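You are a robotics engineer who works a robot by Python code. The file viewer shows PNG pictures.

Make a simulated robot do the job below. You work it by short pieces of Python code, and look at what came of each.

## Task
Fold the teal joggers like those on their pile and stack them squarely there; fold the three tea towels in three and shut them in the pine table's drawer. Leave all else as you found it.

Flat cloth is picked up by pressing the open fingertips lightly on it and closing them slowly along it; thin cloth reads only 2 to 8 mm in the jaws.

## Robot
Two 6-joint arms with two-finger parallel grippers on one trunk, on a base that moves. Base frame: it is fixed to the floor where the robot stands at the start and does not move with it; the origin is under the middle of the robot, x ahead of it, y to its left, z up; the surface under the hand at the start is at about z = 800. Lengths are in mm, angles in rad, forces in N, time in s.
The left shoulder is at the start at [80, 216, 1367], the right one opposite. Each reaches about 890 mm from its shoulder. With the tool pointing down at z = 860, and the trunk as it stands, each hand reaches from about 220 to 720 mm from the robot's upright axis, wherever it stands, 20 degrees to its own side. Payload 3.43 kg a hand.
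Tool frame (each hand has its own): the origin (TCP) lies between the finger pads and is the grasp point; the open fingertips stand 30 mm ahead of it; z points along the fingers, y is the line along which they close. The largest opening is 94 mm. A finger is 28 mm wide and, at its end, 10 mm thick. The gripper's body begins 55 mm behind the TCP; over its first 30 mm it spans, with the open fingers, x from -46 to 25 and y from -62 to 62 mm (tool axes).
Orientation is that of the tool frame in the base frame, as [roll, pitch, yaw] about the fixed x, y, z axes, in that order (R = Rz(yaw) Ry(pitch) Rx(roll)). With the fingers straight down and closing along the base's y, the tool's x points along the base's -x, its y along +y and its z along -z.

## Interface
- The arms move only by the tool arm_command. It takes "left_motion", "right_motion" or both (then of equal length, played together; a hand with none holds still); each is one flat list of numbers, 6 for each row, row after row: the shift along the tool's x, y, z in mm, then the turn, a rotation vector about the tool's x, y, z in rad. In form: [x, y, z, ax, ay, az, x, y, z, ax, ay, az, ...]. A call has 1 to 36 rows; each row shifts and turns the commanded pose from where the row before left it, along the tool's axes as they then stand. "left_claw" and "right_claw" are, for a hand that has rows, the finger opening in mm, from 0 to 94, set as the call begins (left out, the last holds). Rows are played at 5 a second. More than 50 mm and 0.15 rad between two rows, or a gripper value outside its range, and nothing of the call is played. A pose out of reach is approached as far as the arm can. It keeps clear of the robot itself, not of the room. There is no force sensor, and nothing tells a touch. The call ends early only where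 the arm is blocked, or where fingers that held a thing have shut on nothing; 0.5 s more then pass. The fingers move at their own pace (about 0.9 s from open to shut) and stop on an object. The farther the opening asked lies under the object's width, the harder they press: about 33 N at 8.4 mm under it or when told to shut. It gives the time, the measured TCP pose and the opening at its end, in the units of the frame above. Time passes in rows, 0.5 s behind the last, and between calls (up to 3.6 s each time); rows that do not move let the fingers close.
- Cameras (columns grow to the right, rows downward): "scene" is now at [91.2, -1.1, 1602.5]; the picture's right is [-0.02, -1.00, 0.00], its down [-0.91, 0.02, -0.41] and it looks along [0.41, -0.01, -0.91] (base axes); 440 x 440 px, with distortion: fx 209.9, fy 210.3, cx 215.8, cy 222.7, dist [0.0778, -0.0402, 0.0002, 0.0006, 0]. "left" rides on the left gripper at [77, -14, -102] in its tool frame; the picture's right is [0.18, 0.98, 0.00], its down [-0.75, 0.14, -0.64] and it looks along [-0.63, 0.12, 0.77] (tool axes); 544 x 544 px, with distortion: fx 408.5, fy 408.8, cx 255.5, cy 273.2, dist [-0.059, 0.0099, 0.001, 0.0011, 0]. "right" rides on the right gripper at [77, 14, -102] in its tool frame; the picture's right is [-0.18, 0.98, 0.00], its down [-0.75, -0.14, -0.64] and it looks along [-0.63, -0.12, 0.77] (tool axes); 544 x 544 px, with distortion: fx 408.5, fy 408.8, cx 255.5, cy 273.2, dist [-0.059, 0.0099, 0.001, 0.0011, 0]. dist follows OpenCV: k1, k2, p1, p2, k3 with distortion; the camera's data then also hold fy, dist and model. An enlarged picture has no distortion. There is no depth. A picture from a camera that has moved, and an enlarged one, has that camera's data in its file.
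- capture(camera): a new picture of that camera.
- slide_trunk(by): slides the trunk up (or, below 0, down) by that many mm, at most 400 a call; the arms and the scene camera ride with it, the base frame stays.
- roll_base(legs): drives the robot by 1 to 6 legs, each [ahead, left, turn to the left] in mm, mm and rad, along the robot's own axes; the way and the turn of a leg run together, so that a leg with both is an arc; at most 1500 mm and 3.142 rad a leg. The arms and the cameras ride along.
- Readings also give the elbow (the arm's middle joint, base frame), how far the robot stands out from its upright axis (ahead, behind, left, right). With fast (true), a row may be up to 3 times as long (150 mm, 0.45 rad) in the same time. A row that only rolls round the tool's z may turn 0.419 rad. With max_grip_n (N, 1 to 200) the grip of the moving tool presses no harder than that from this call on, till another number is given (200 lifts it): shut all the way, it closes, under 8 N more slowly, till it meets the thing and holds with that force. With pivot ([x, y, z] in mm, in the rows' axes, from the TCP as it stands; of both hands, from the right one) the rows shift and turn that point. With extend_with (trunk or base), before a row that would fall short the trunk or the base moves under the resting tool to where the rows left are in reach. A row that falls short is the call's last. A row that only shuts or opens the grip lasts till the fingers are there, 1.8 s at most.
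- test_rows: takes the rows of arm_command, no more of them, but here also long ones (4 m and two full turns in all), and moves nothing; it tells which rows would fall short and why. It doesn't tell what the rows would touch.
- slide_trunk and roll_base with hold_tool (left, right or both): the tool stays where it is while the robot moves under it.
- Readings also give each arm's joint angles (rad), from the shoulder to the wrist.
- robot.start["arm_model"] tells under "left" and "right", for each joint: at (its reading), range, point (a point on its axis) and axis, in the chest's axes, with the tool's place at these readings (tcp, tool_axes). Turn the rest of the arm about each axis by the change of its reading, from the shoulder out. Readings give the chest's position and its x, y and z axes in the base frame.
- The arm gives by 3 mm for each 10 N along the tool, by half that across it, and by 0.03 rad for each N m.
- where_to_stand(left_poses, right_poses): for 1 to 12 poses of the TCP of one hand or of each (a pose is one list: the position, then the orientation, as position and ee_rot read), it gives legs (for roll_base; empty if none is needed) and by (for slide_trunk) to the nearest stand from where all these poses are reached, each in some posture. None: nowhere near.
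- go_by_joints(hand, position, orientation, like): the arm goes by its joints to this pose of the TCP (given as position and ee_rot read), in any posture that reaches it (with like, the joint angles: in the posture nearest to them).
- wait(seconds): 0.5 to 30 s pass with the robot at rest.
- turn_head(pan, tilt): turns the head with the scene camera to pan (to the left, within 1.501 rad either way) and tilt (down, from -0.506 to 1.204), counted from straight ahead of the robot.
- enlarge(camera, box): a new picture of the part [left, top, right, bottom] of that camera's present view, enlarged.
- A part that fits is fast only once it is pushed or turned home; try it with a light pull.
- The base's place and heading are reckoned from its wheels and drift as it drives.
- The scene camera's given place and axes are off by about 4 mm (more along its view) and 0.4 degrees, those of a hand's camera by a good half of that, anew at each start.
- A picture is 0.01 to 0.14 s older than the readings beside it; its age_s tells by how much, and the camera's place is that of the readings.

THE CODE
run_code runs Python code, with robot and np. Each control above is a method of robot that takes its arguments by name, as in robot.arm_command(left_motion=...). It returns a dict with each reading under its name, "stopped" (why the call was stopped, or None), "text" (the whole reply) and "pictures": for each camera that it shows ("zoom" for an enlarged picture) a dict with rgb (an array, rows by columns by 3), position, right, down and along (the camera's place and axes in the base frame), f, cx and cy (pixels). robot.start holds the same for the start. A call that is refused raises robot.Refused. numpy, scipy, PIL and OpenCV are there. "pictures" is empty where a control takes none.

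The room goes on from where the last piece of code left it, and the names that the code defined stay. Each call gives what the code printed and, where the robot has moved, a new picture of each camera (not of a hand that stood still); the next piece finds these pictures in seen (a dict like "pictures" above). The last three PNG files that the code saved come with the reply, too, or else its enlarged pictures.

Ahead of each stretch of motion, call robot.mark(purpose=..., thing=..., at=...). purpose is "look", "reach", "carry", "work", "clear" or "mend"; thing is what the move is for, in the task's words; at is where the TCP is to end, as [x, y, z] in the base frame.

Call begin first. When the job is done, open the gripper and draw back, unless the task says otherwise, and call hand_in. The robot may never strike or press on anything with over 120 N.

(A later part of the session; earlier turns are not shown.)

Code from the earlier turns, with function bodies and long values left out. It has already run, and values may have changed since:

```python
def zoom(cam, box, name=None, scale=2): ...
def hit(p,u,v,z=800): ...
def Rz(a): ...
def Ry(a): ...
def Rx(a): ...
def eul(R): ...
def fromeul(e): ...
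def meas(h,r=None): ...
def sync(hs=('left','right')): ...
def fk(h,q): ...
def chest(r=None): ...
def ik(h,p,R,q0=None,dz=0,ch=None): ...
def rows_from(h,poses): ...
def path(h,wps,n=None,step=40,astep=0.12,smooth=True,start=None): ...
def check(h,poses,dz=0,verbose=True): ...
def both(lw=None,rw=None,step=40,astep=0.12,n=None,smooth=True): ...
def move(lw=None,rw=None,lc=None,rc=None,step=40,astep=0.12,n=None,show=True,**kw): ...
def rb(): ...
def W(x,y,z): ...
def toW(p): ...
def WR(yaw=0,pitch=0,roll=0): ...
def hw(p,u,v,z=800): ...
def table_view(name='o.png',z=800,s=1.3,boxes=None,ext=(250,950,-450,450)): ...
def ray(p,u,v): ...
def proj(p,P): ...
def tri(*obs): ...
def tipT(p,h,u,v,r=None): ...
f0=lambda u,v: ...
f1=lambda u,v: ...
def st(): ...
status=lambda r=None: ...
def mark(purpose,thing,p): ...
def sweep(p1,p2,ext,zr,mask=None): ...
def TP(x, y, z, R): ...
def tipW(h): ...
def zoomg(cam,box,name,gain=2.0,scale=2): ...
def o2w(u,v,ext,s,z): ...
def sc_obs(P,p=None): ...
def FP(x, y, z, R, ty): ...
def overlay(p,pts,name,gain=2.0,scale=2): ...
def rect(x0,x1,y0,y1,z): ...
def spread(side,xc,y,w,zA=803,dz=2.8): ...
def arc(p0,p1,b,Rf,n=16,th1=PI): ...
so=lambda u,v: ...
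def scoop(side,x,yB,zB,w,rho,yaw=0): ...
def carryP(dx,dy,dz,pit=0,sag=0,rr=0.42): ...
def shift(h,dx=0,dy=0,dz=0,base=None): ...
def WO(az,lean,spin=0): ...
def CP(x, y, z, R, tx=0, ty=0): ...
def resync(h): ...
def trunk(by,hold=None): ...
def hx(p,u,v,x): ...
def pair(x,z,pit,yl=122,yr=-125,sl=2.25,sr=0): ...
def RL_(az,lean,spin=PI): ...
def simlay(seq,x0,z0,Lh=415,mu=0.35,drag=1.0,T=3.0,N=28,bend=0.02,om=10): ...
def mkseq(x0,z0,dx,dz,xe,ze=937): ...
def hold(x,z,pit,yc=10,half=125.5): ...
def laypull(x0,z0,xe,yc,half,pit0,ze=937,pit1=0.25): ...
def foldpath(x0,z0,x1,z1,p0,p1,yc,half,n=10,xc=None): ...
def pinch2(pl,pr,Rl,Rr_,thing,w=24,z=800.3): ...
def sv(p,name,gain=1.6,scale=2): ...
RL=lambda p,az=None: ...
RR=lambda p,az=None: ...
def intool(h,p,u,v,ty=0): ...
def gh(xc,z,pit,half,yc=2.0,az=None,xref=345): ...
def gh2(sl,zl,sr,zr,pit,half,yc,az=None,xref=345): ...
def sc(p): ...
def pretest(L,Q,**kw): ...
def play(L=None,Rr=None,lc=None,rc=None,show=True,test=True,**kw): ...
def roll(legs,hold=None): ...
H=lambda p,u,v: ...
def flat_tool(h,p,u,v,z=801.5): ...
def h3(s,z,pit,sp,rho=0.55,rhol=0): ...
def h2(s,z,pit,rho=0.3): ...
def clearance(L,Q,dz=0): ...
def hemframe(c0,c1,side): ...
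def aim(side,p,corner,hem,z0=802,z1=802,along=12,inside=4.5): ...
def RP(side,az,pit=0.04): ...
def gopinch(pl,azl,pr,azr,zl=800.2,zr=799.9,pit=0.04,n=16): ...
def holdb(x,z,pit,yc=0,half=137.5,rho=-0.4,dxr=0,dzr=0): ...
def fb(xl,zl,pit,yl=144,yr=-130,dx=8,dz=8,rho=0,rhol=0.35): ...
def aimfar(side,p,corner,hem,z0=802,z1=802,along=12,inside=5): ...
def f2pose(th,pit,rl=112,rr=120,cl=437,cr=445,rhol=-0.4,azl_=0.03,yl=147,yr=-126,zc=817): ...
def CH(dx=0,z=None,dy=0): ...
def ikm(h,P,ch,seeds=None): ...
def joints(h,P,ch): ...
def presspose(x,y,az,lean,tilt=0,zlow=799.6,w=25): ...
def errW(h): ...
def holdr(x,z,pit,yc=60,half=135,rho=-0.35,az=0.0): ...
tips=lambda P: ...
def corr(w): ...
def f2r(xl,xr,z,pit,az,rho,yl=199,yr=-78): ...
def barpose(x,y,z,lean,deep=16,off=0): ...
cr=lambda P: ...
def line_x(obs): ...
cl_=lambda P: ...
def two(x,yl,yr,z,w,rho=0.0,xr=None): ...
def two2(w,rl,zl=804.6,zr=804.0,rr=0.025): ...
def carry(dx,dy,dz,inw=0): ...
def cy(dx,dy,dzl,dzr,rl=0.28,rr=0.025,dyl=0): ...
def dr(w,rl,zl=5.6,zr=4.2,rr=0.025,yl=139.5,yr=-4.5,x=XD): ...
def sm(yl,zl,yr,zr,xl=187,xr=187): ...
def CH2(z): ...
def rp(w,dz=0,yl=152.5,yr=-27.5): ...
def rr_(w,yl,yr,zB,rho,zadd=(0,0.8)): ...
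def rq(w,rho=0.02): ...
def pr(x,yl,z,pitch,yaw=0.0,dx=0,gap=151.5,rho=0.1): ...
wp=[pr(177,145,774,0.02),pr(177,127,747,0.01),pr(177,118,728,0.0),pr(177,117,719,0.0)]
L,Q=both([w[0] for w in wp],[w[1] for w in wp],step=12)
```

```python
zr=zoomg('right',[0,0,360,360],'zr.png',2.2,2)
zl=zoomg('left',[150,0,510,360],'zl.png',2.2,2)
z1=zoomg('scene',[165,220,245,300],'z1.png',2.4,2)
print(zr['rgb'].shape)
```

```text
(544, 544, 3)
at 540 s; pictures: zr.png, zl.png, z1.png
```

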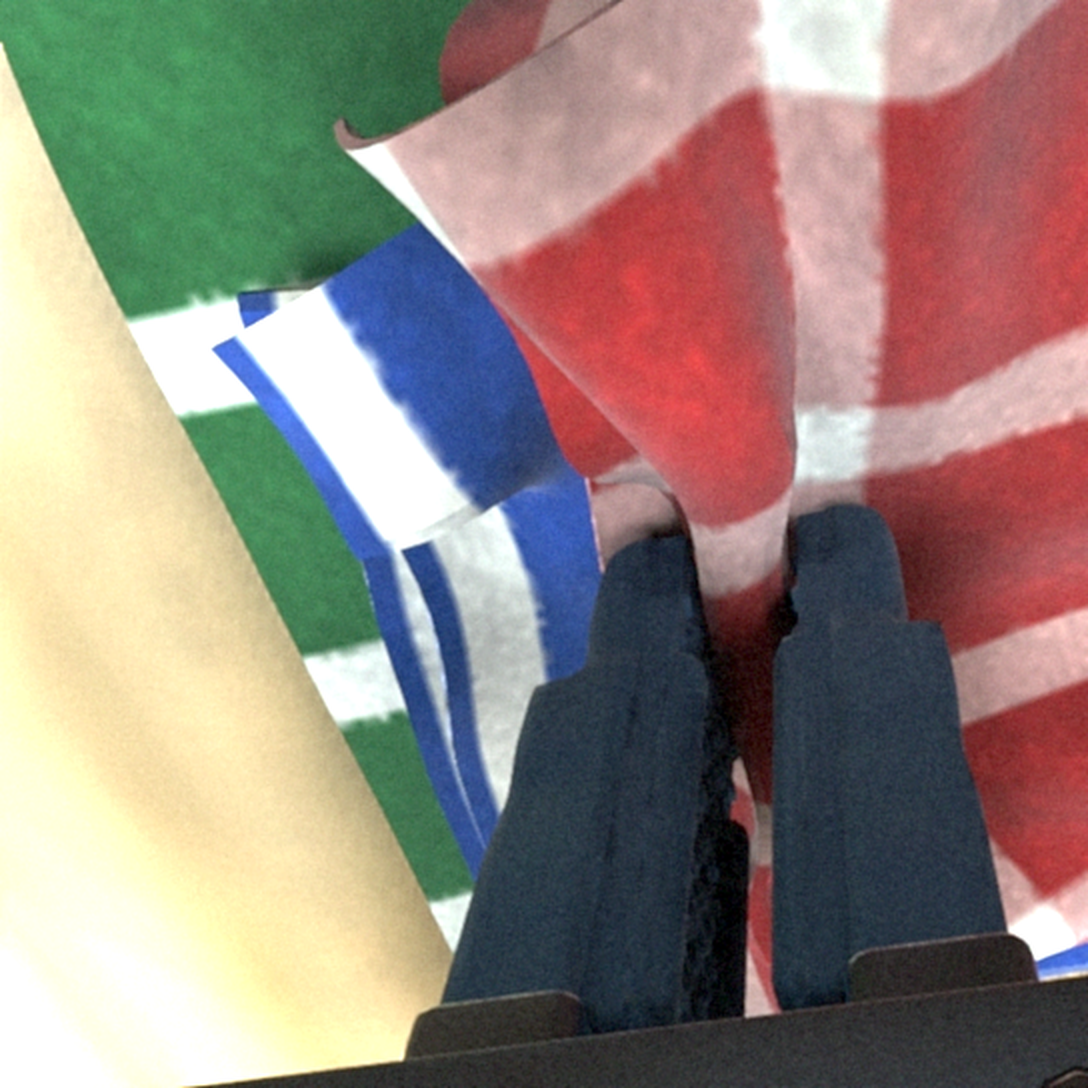

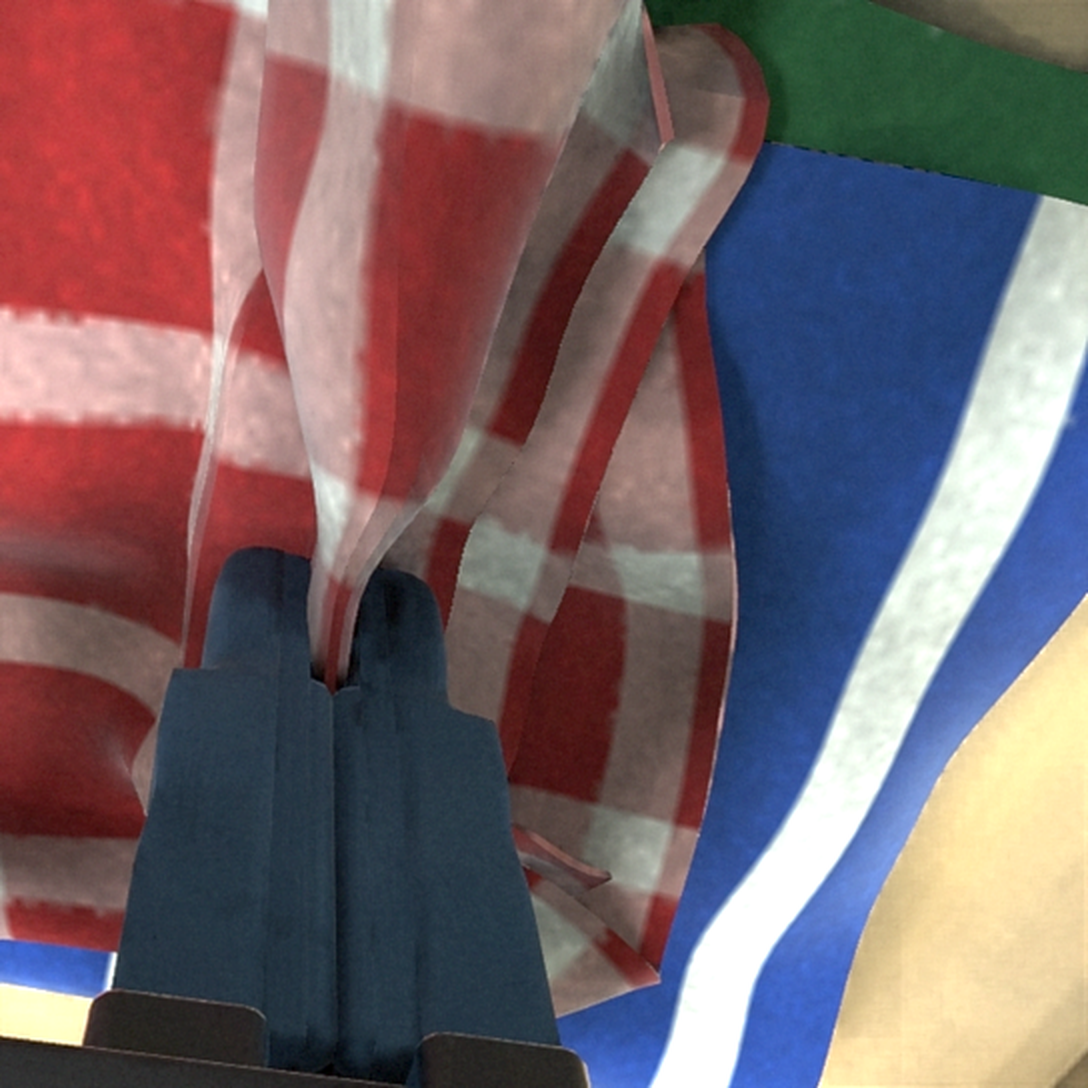

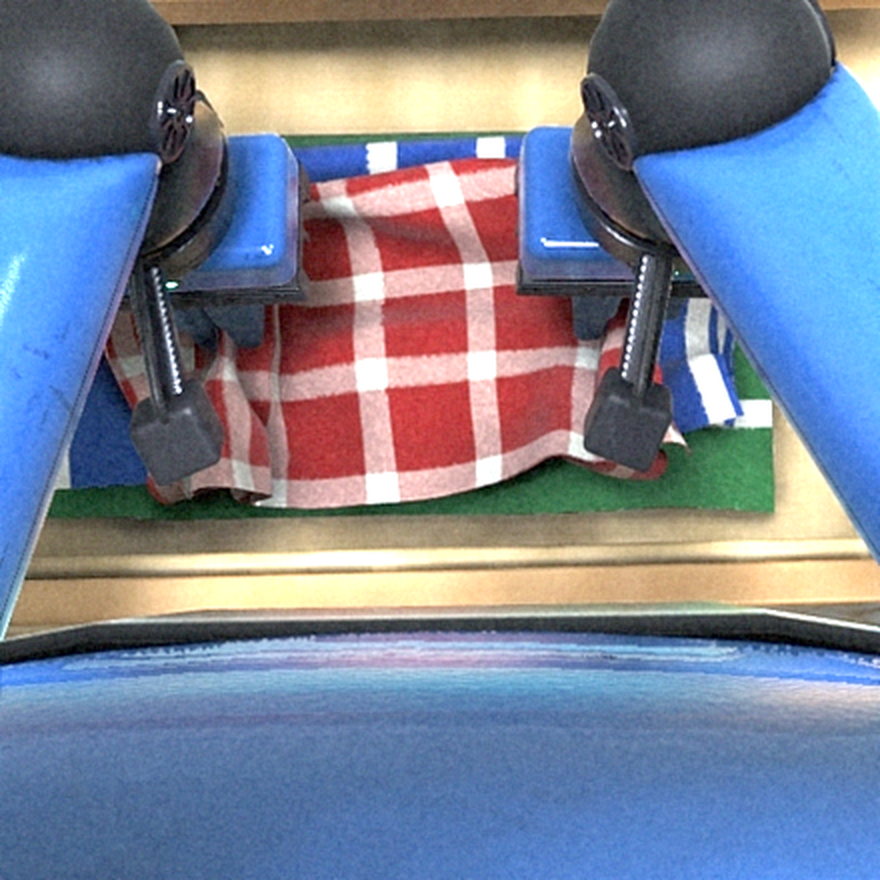

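```python
def pr2(yl,zl,rl,yr,zr,rr,x=178): return corr((TP(x,yl,zl,WR(0,0,rl)),TP(x,yr,zr,WR(0,0,rr))))
w1=pr2(106,724,-0.36,-39,768,-0.14)
L,Q=both([w1[0]],[w1[1]],step=12,astep=0.08)
print(len(L),pretest(L,Q),clearance(L,Q))
w2=pr2(128,720,-0.40,-23.5,720,-0.10)
print(clearance([w2[0]],[w2[1]]))
for P in (w1[0],w2[0]):
    q,e,pts=joints('left',P,chest()); print(q.round(2),round(e,1),pts[3:])
```

```text
5 every row is in reach [157. 156. 156. 157. 158.]
[160.]
[-0.09 -0.18  0.    1.67  0.36 -1.47  0.06] 0.0 [array([-134.,  219., 1003.]), array([-36., 210., 959.]), array([178., 190., 943.]), array([178., 165., 878.])]
[ 0.02 -0.17  0.    1.65  0.4  -1.49 -0.05] 0.0 [array([-134.,  216., 1003.]), array([-37., 218., 956.]), array([178., 221., 936.]), array([178., 193., 871.])]
at 540 s; pictures: scene
```

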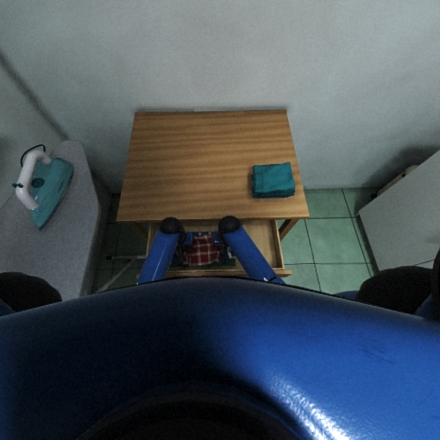

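```python
mark('mend','red tea towel',Q[-1][0])
r=play(L,Q)
zr=zoomg('right',[0,0,360,360],'zr.png',2.2,2)
zl=zoomg('left',[150,0,510,360],'zl.png',2.2,2)
z1=zoomg('scene',[165,220,245,300],'z1.png',2.4,2)
print(tipW('left'),tipW('right'))
```

```text
t 541.7 
left W [177.5 116.6 753.7] w 3.8 err [-0.8 -0.9  2.3] rot err [0.003 0.001 0.005] q [-0.09 -0.18  0.    1.69  0.36 -1.48  0.08]
right W [177.9 -34.6 799.7] w 11.3 err [-0.4 -0.8  2.7] rot err [-0.001  0.003 -0.005] q [-0.63  0.    0.    1.68 -0.11 -1.77  0.61]
[177.5 106.1 725.6] [177.8 -38.9 770. ]
at 542 s; pictures: scene, right, left, zr.png, zl.png, z1.png
```

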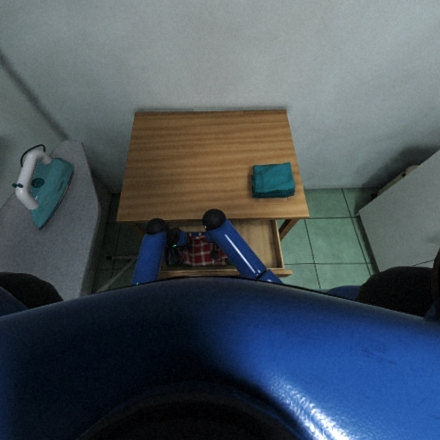

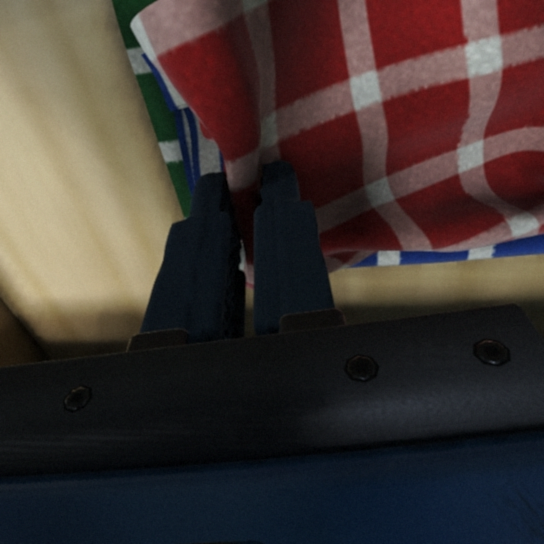

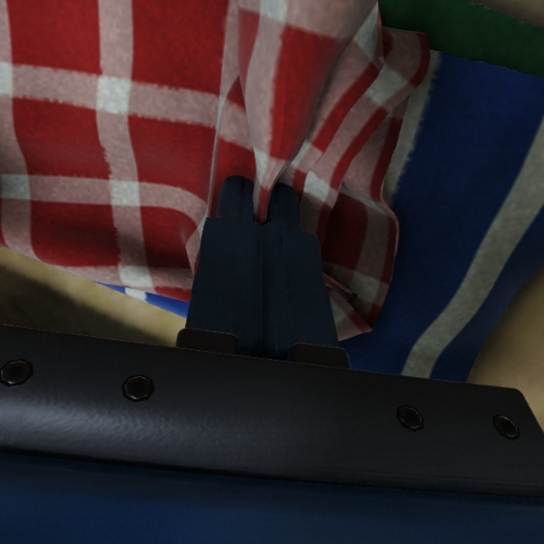

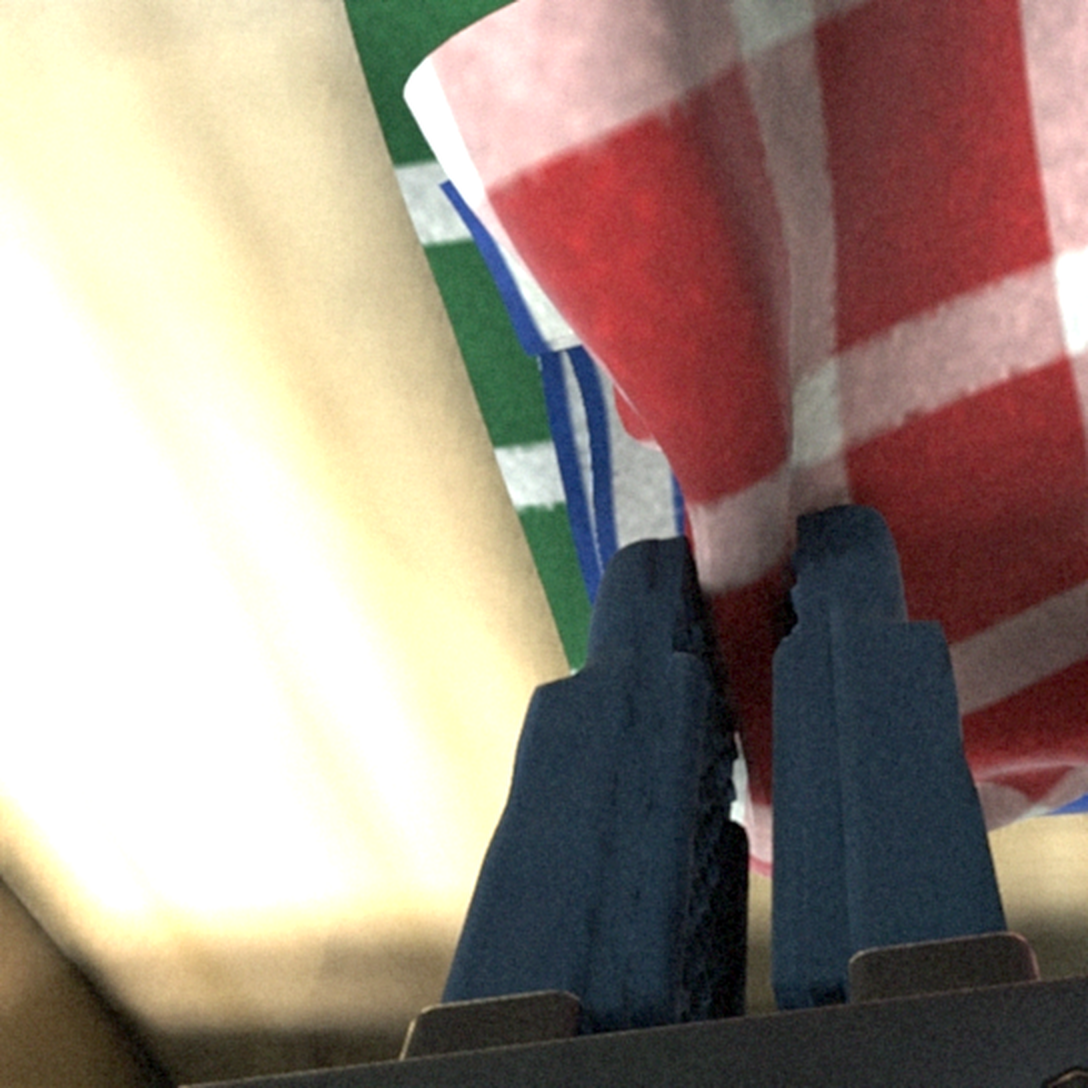

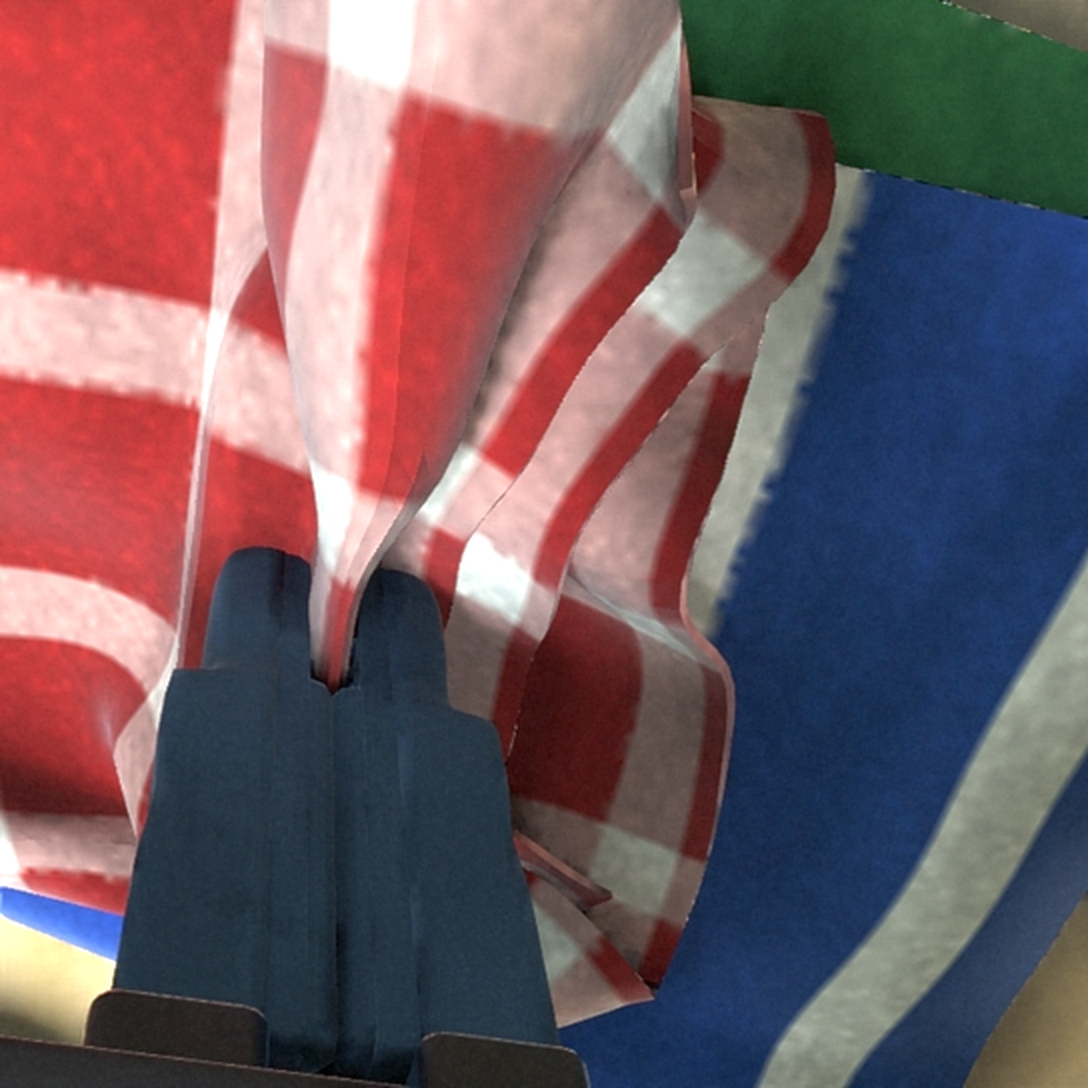

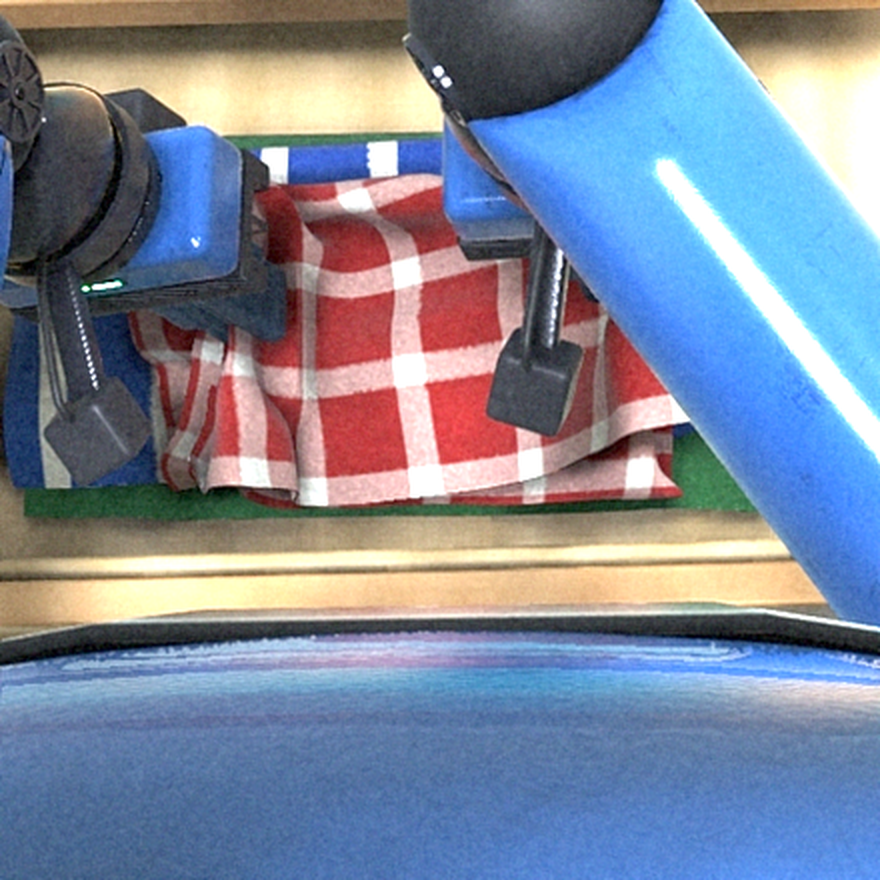

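```python
w1=pr2(100,736,-0.42,-34,806,-0.16)
L,Q=both([w1[0]],[w1[1]],step=14,astep=0.08)
print(len(L),pretest(L,Q),clearance(L,Q))
assert clearance(L,Q).min()>=150
mark('mend','red tea towel',Q[-1][0])
r=play(L,Q)
zr=zoomg('right',[0,0,360,360],'zr.png',2.2,2)
zl=zoomg('left',[150,0,510,360],'zl.png',2.2,2)
z1=zoomg('scene',[165,220,245,300],'z1.png',2.4,2)
print(tipW('left'),tipW('right'))
```

```text
4 every row is in reach [158. 158. 158. 159.]
t 543.1 
left W [177.4 112.4 764.7] w 3.8 err [-0.9 -0.9  2. ] rot err [0.002 0.002 0.003] q [-0.07 -0.18  0.    1.71  0.42 -1.5   0.05]
right W [177.8 -29.8 837.2] w 11.3 err [-0.5 -1.6  2.3] rot err [-0.     0.002 -0.004] q [-0.65  0.02  0.    1.78 -0.13 -1.9   0.61]
[177.4 100.2 737.3] [177.7 -34.6 807.6]
at 543 s; pictures: scene, right, left, zr.png, zl.png, z1.png
```

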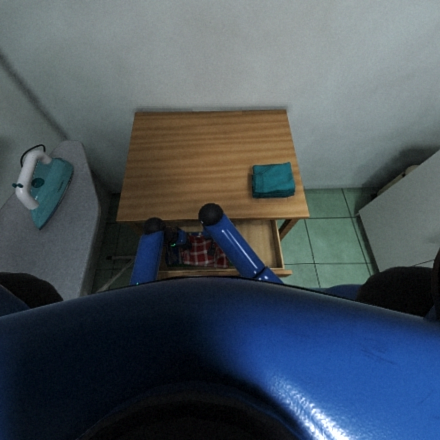

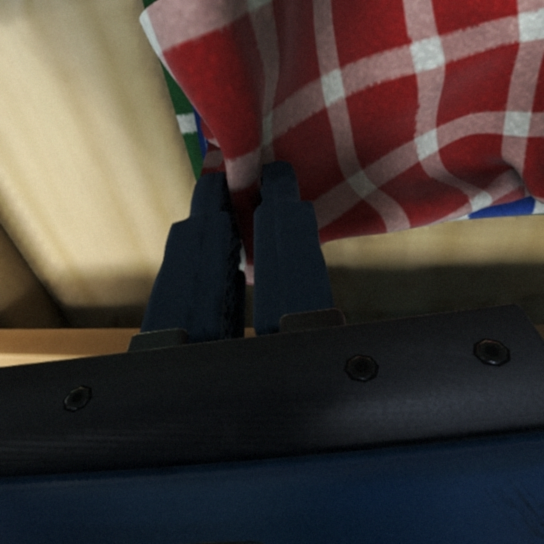

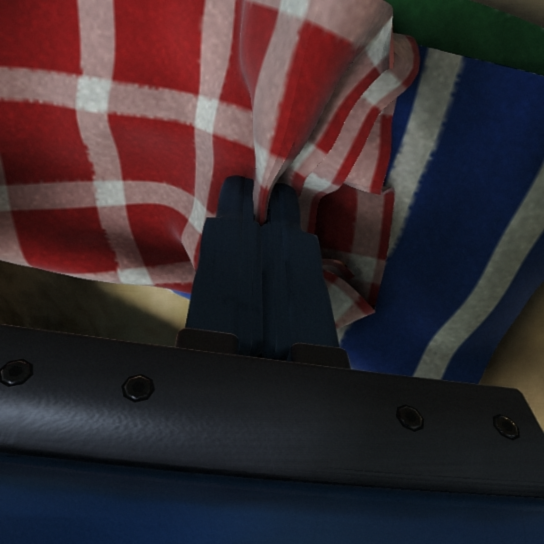

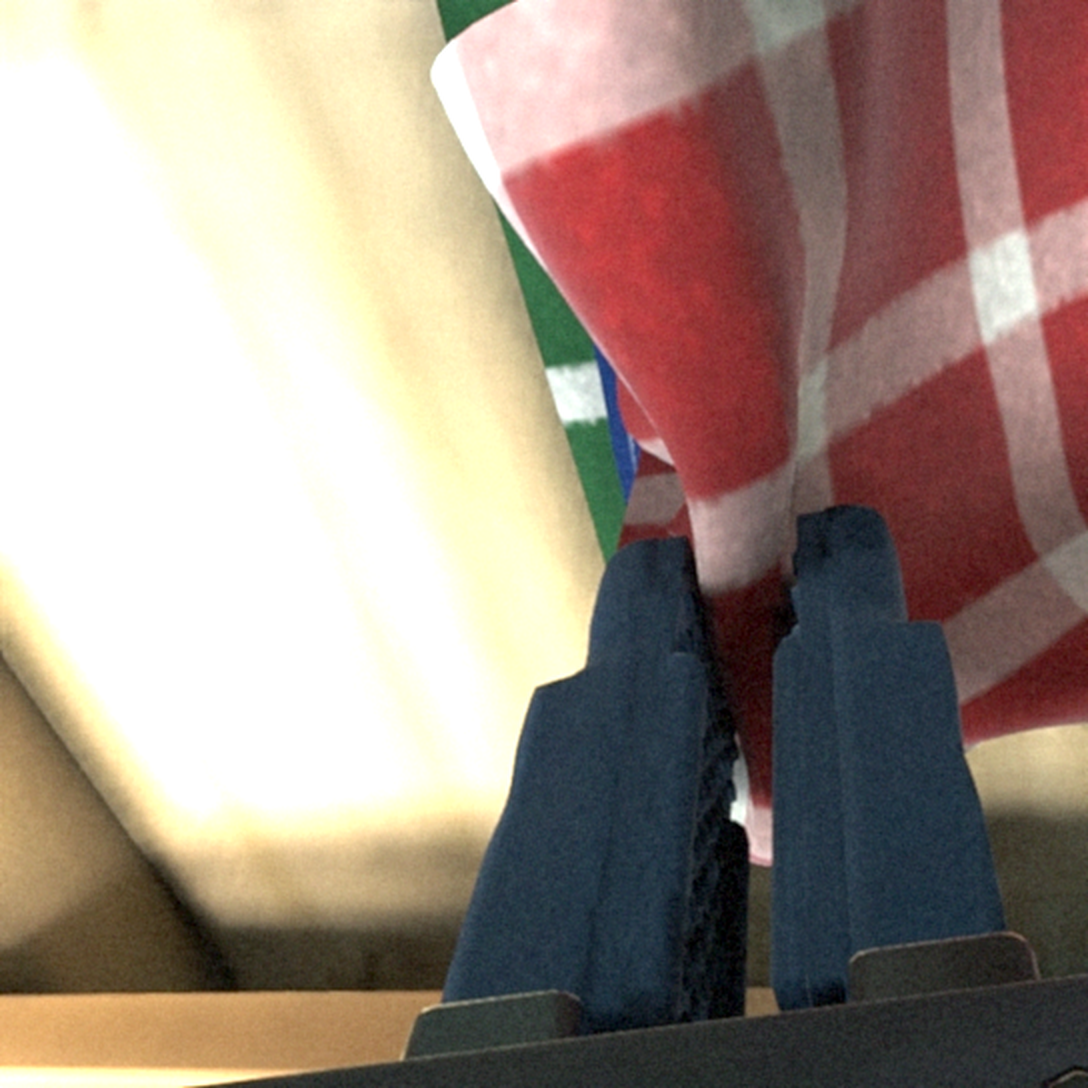

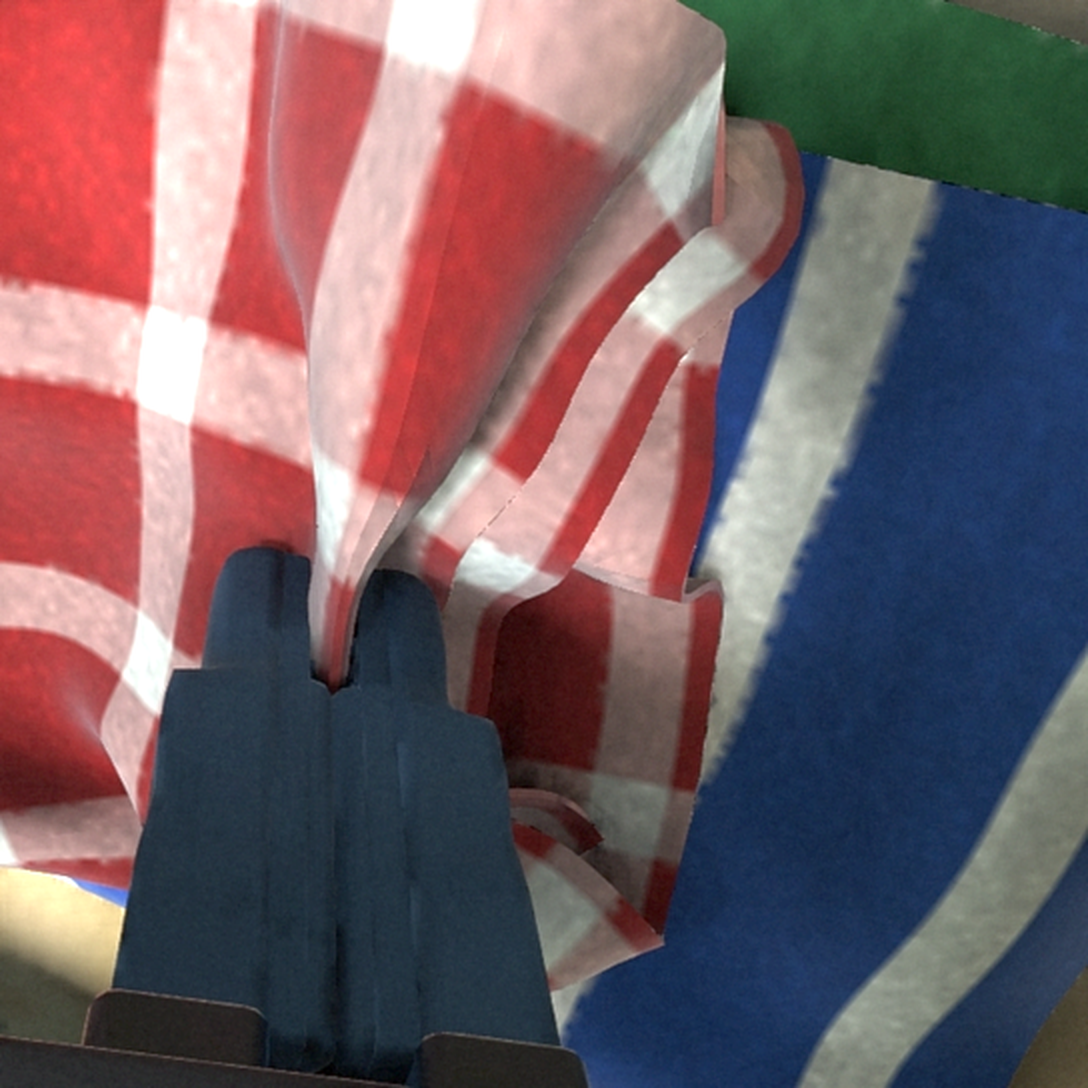

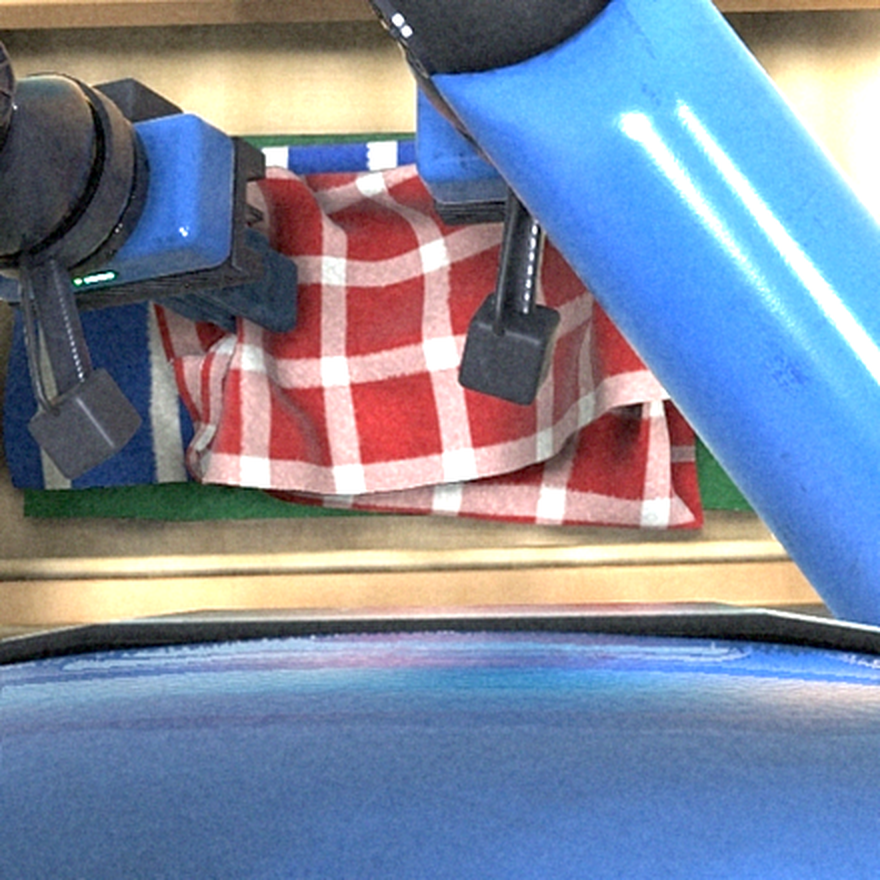

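```python
print(hw(z1,350,262,715),hw(z1,350,262,745))
wp=[pr2(100,766,-0.36,-40,824,-0.14,x=180),pr2(86,786,-0.30,-58,834,-0.10,x=181)]
L,Q=both([w[0] for w in wp],[w[1] for w in wp],step=14,astep=0.08)
print(len(L),pretest(L,Q),clearance(L,Q))
assert clearance(L,Q).min()>=150
mark('mend','red tea towel',Q[-1][0])
r=play(L,Q)
zr=zoomg('right',[0,0,360,360],'zr.png',2.2,2)
zl=zoomg('left',[150,0,510,360],'zl.png',2.2,2)
z1=zoomg('scene',[165,220,245,300],'z1.png',2.4,2)
print(tipW('left'),tipW('right'))
```

```text
[ 90.6 -59.4 715. ] [ 84.2 -57.4 745. ]
5 every row is in reach [159. 160. 160. 159. 158.]
t 544.6 
left W [180.   93.9 816.5] w 3.8 err [-1.3 -1.9  2.5] rot err [-0.001  0.002  0.001] q [-0.2  -0.17  0.    1.89  0.3  -1.65  0.25]
right W [180.7 -55.3 865.5] w 11.3 err [-0.6 -1.3  2.3] rot err [ 0.001  0.002 -0.002] q [-0.56 -0.02  0.    1.92 -0.09 -1.95  0.52]
[180.   85.  787.9] [180.6 -58.3 835.6]
at 545 s; pictures: scene, right, left, zr.png, zl.png, z1.png
```

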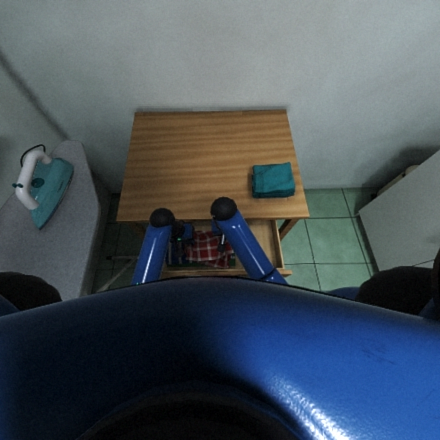

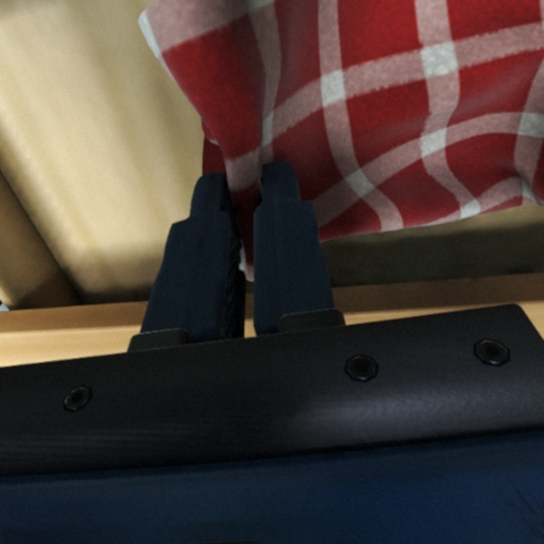

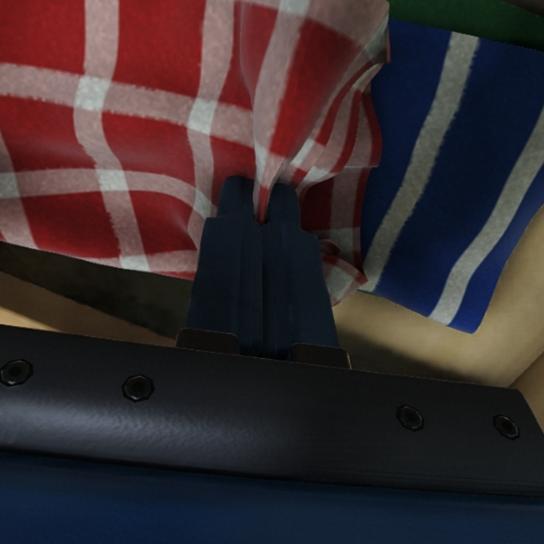

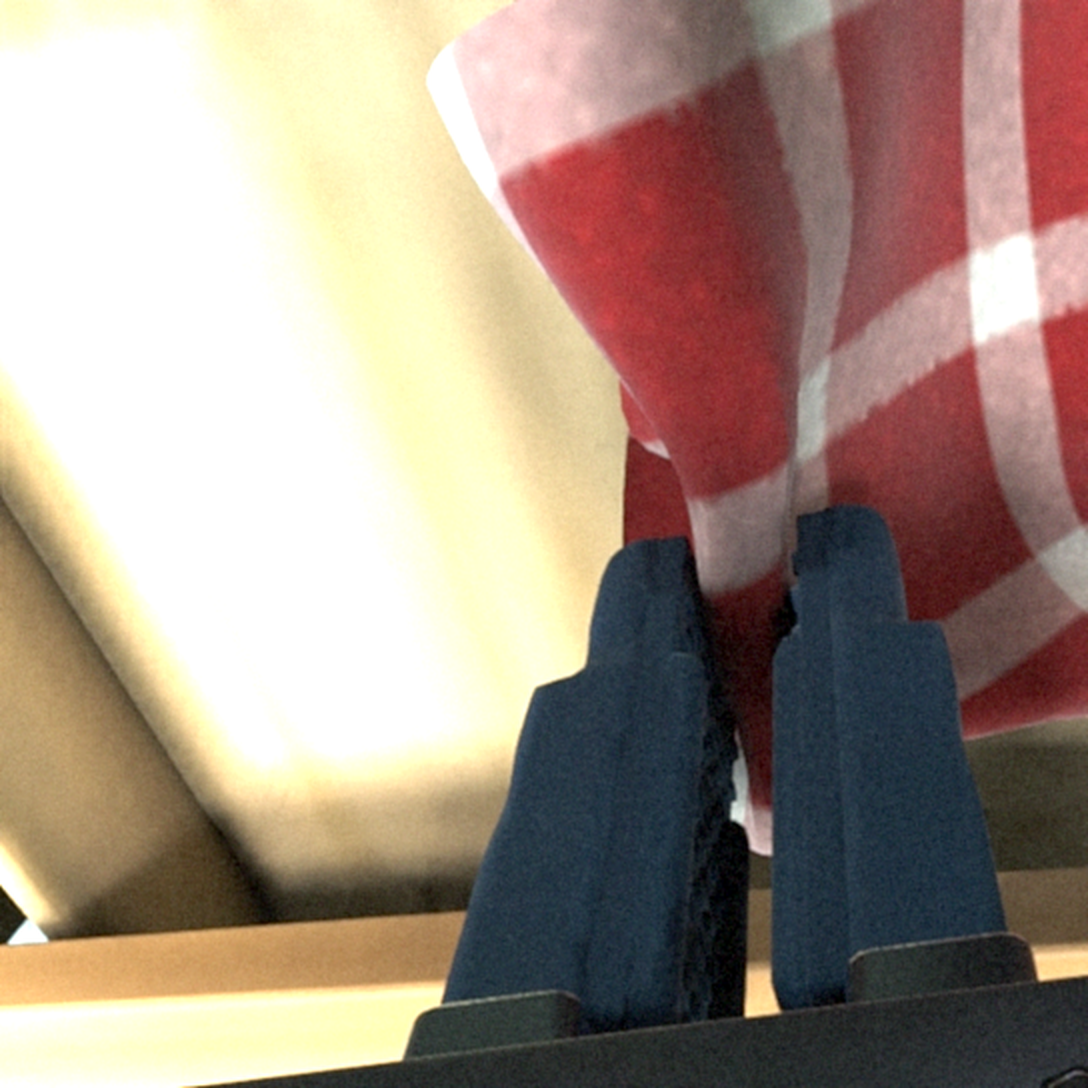

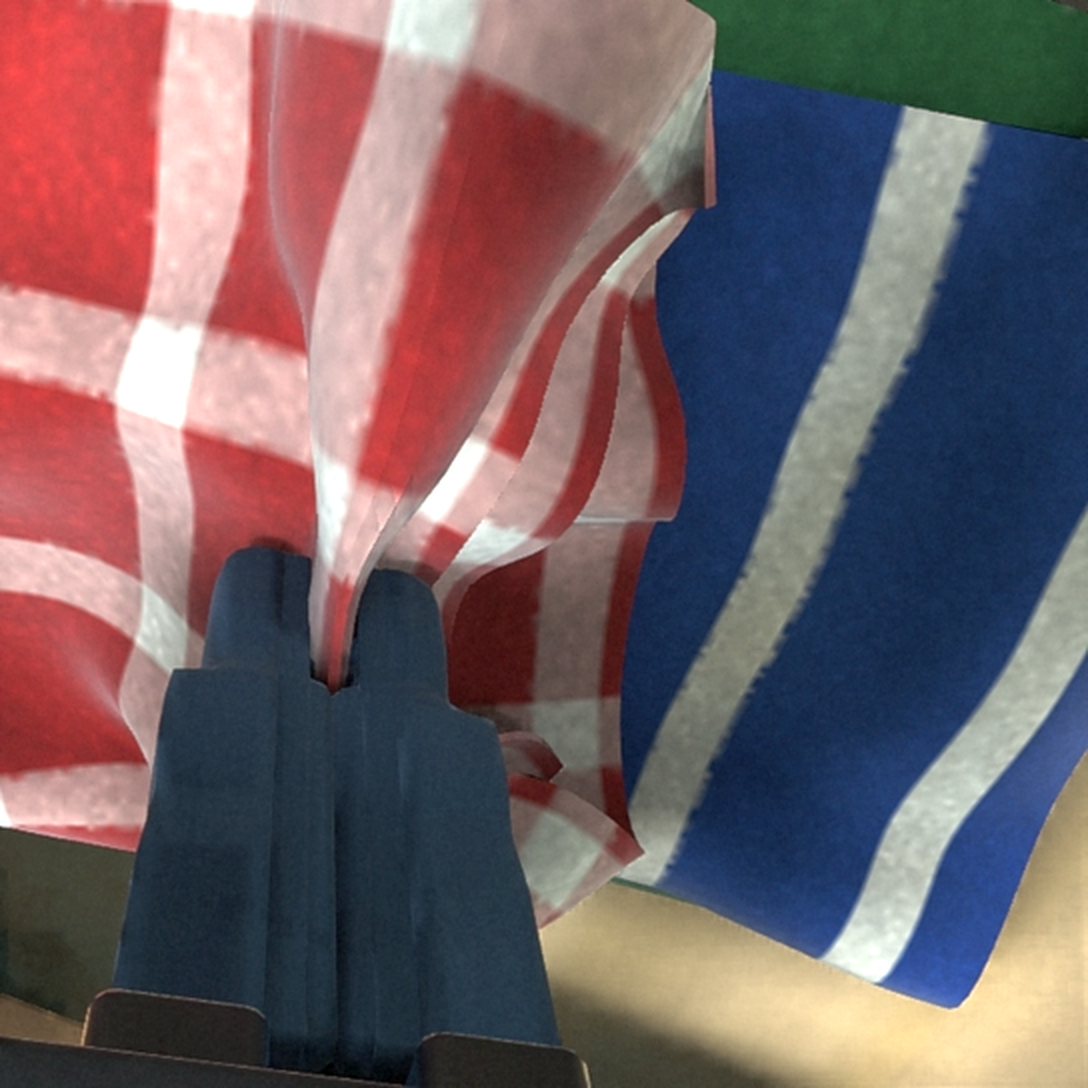

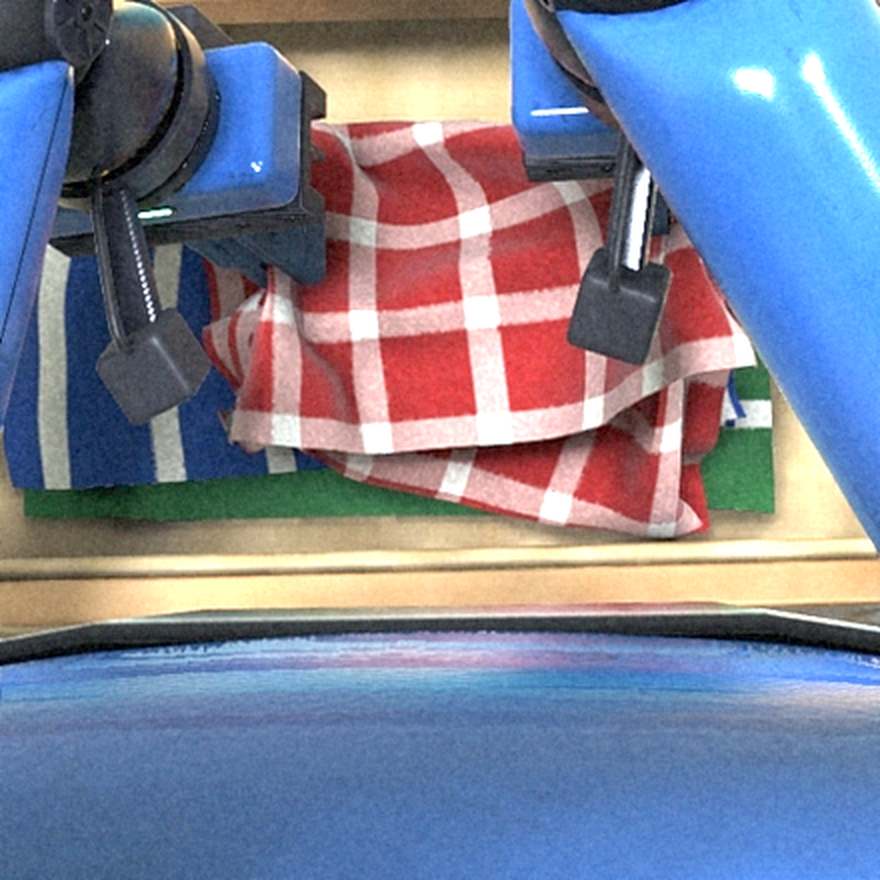

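```python
wp=[pr2(162,786,-0.26,15,822,-0.06,x=190)]
L,Q=both([w[0] for w in wp],[w[1] for w in wp],step=13,astep=0.08)
print(len(L),pretest(L,Q),clearance(L,Q))
assert clearance(L,Q).min()>=150
mark('mend','red tea towel',Q[-1][0])
r=play(L,Q)
zr=zoomg('right',[0,0,360,360],'zr.png',2.2,2)
zl=zoomg('left',[150,0,510,360],'zl.png',2.2,2)
z1=zoomg('scene',[160,215,250,305],'z1.png',2.4,2)
print(tipW('left'),tipW('right'))
```

```text
7 every row is in reach [158. 158. 157. 157. 157. 157. 157.]
t 546.9 
left W [189.6 168.9 816.5] w 3.8 err [-0.7 -1.8  2.2] rot err [0.002 0.002 0.   ] q [ 0.02 -0.16  0.    1.89  0.26 -1.73  0.02]
right W [190.3  16.6 853.4] w 11.3 err [-0.  -1.2  2.2] rot err [ 0.003  0.001 -0.004] q [-0.69  0.1   0.    1.75 -0.05 -1.88  0.67]
[189.6 161.2 787.5] [190.2  14.9 823.4]
at 547 s; pictures: scene, right, left, zr.png, zl.png, z1.png
```

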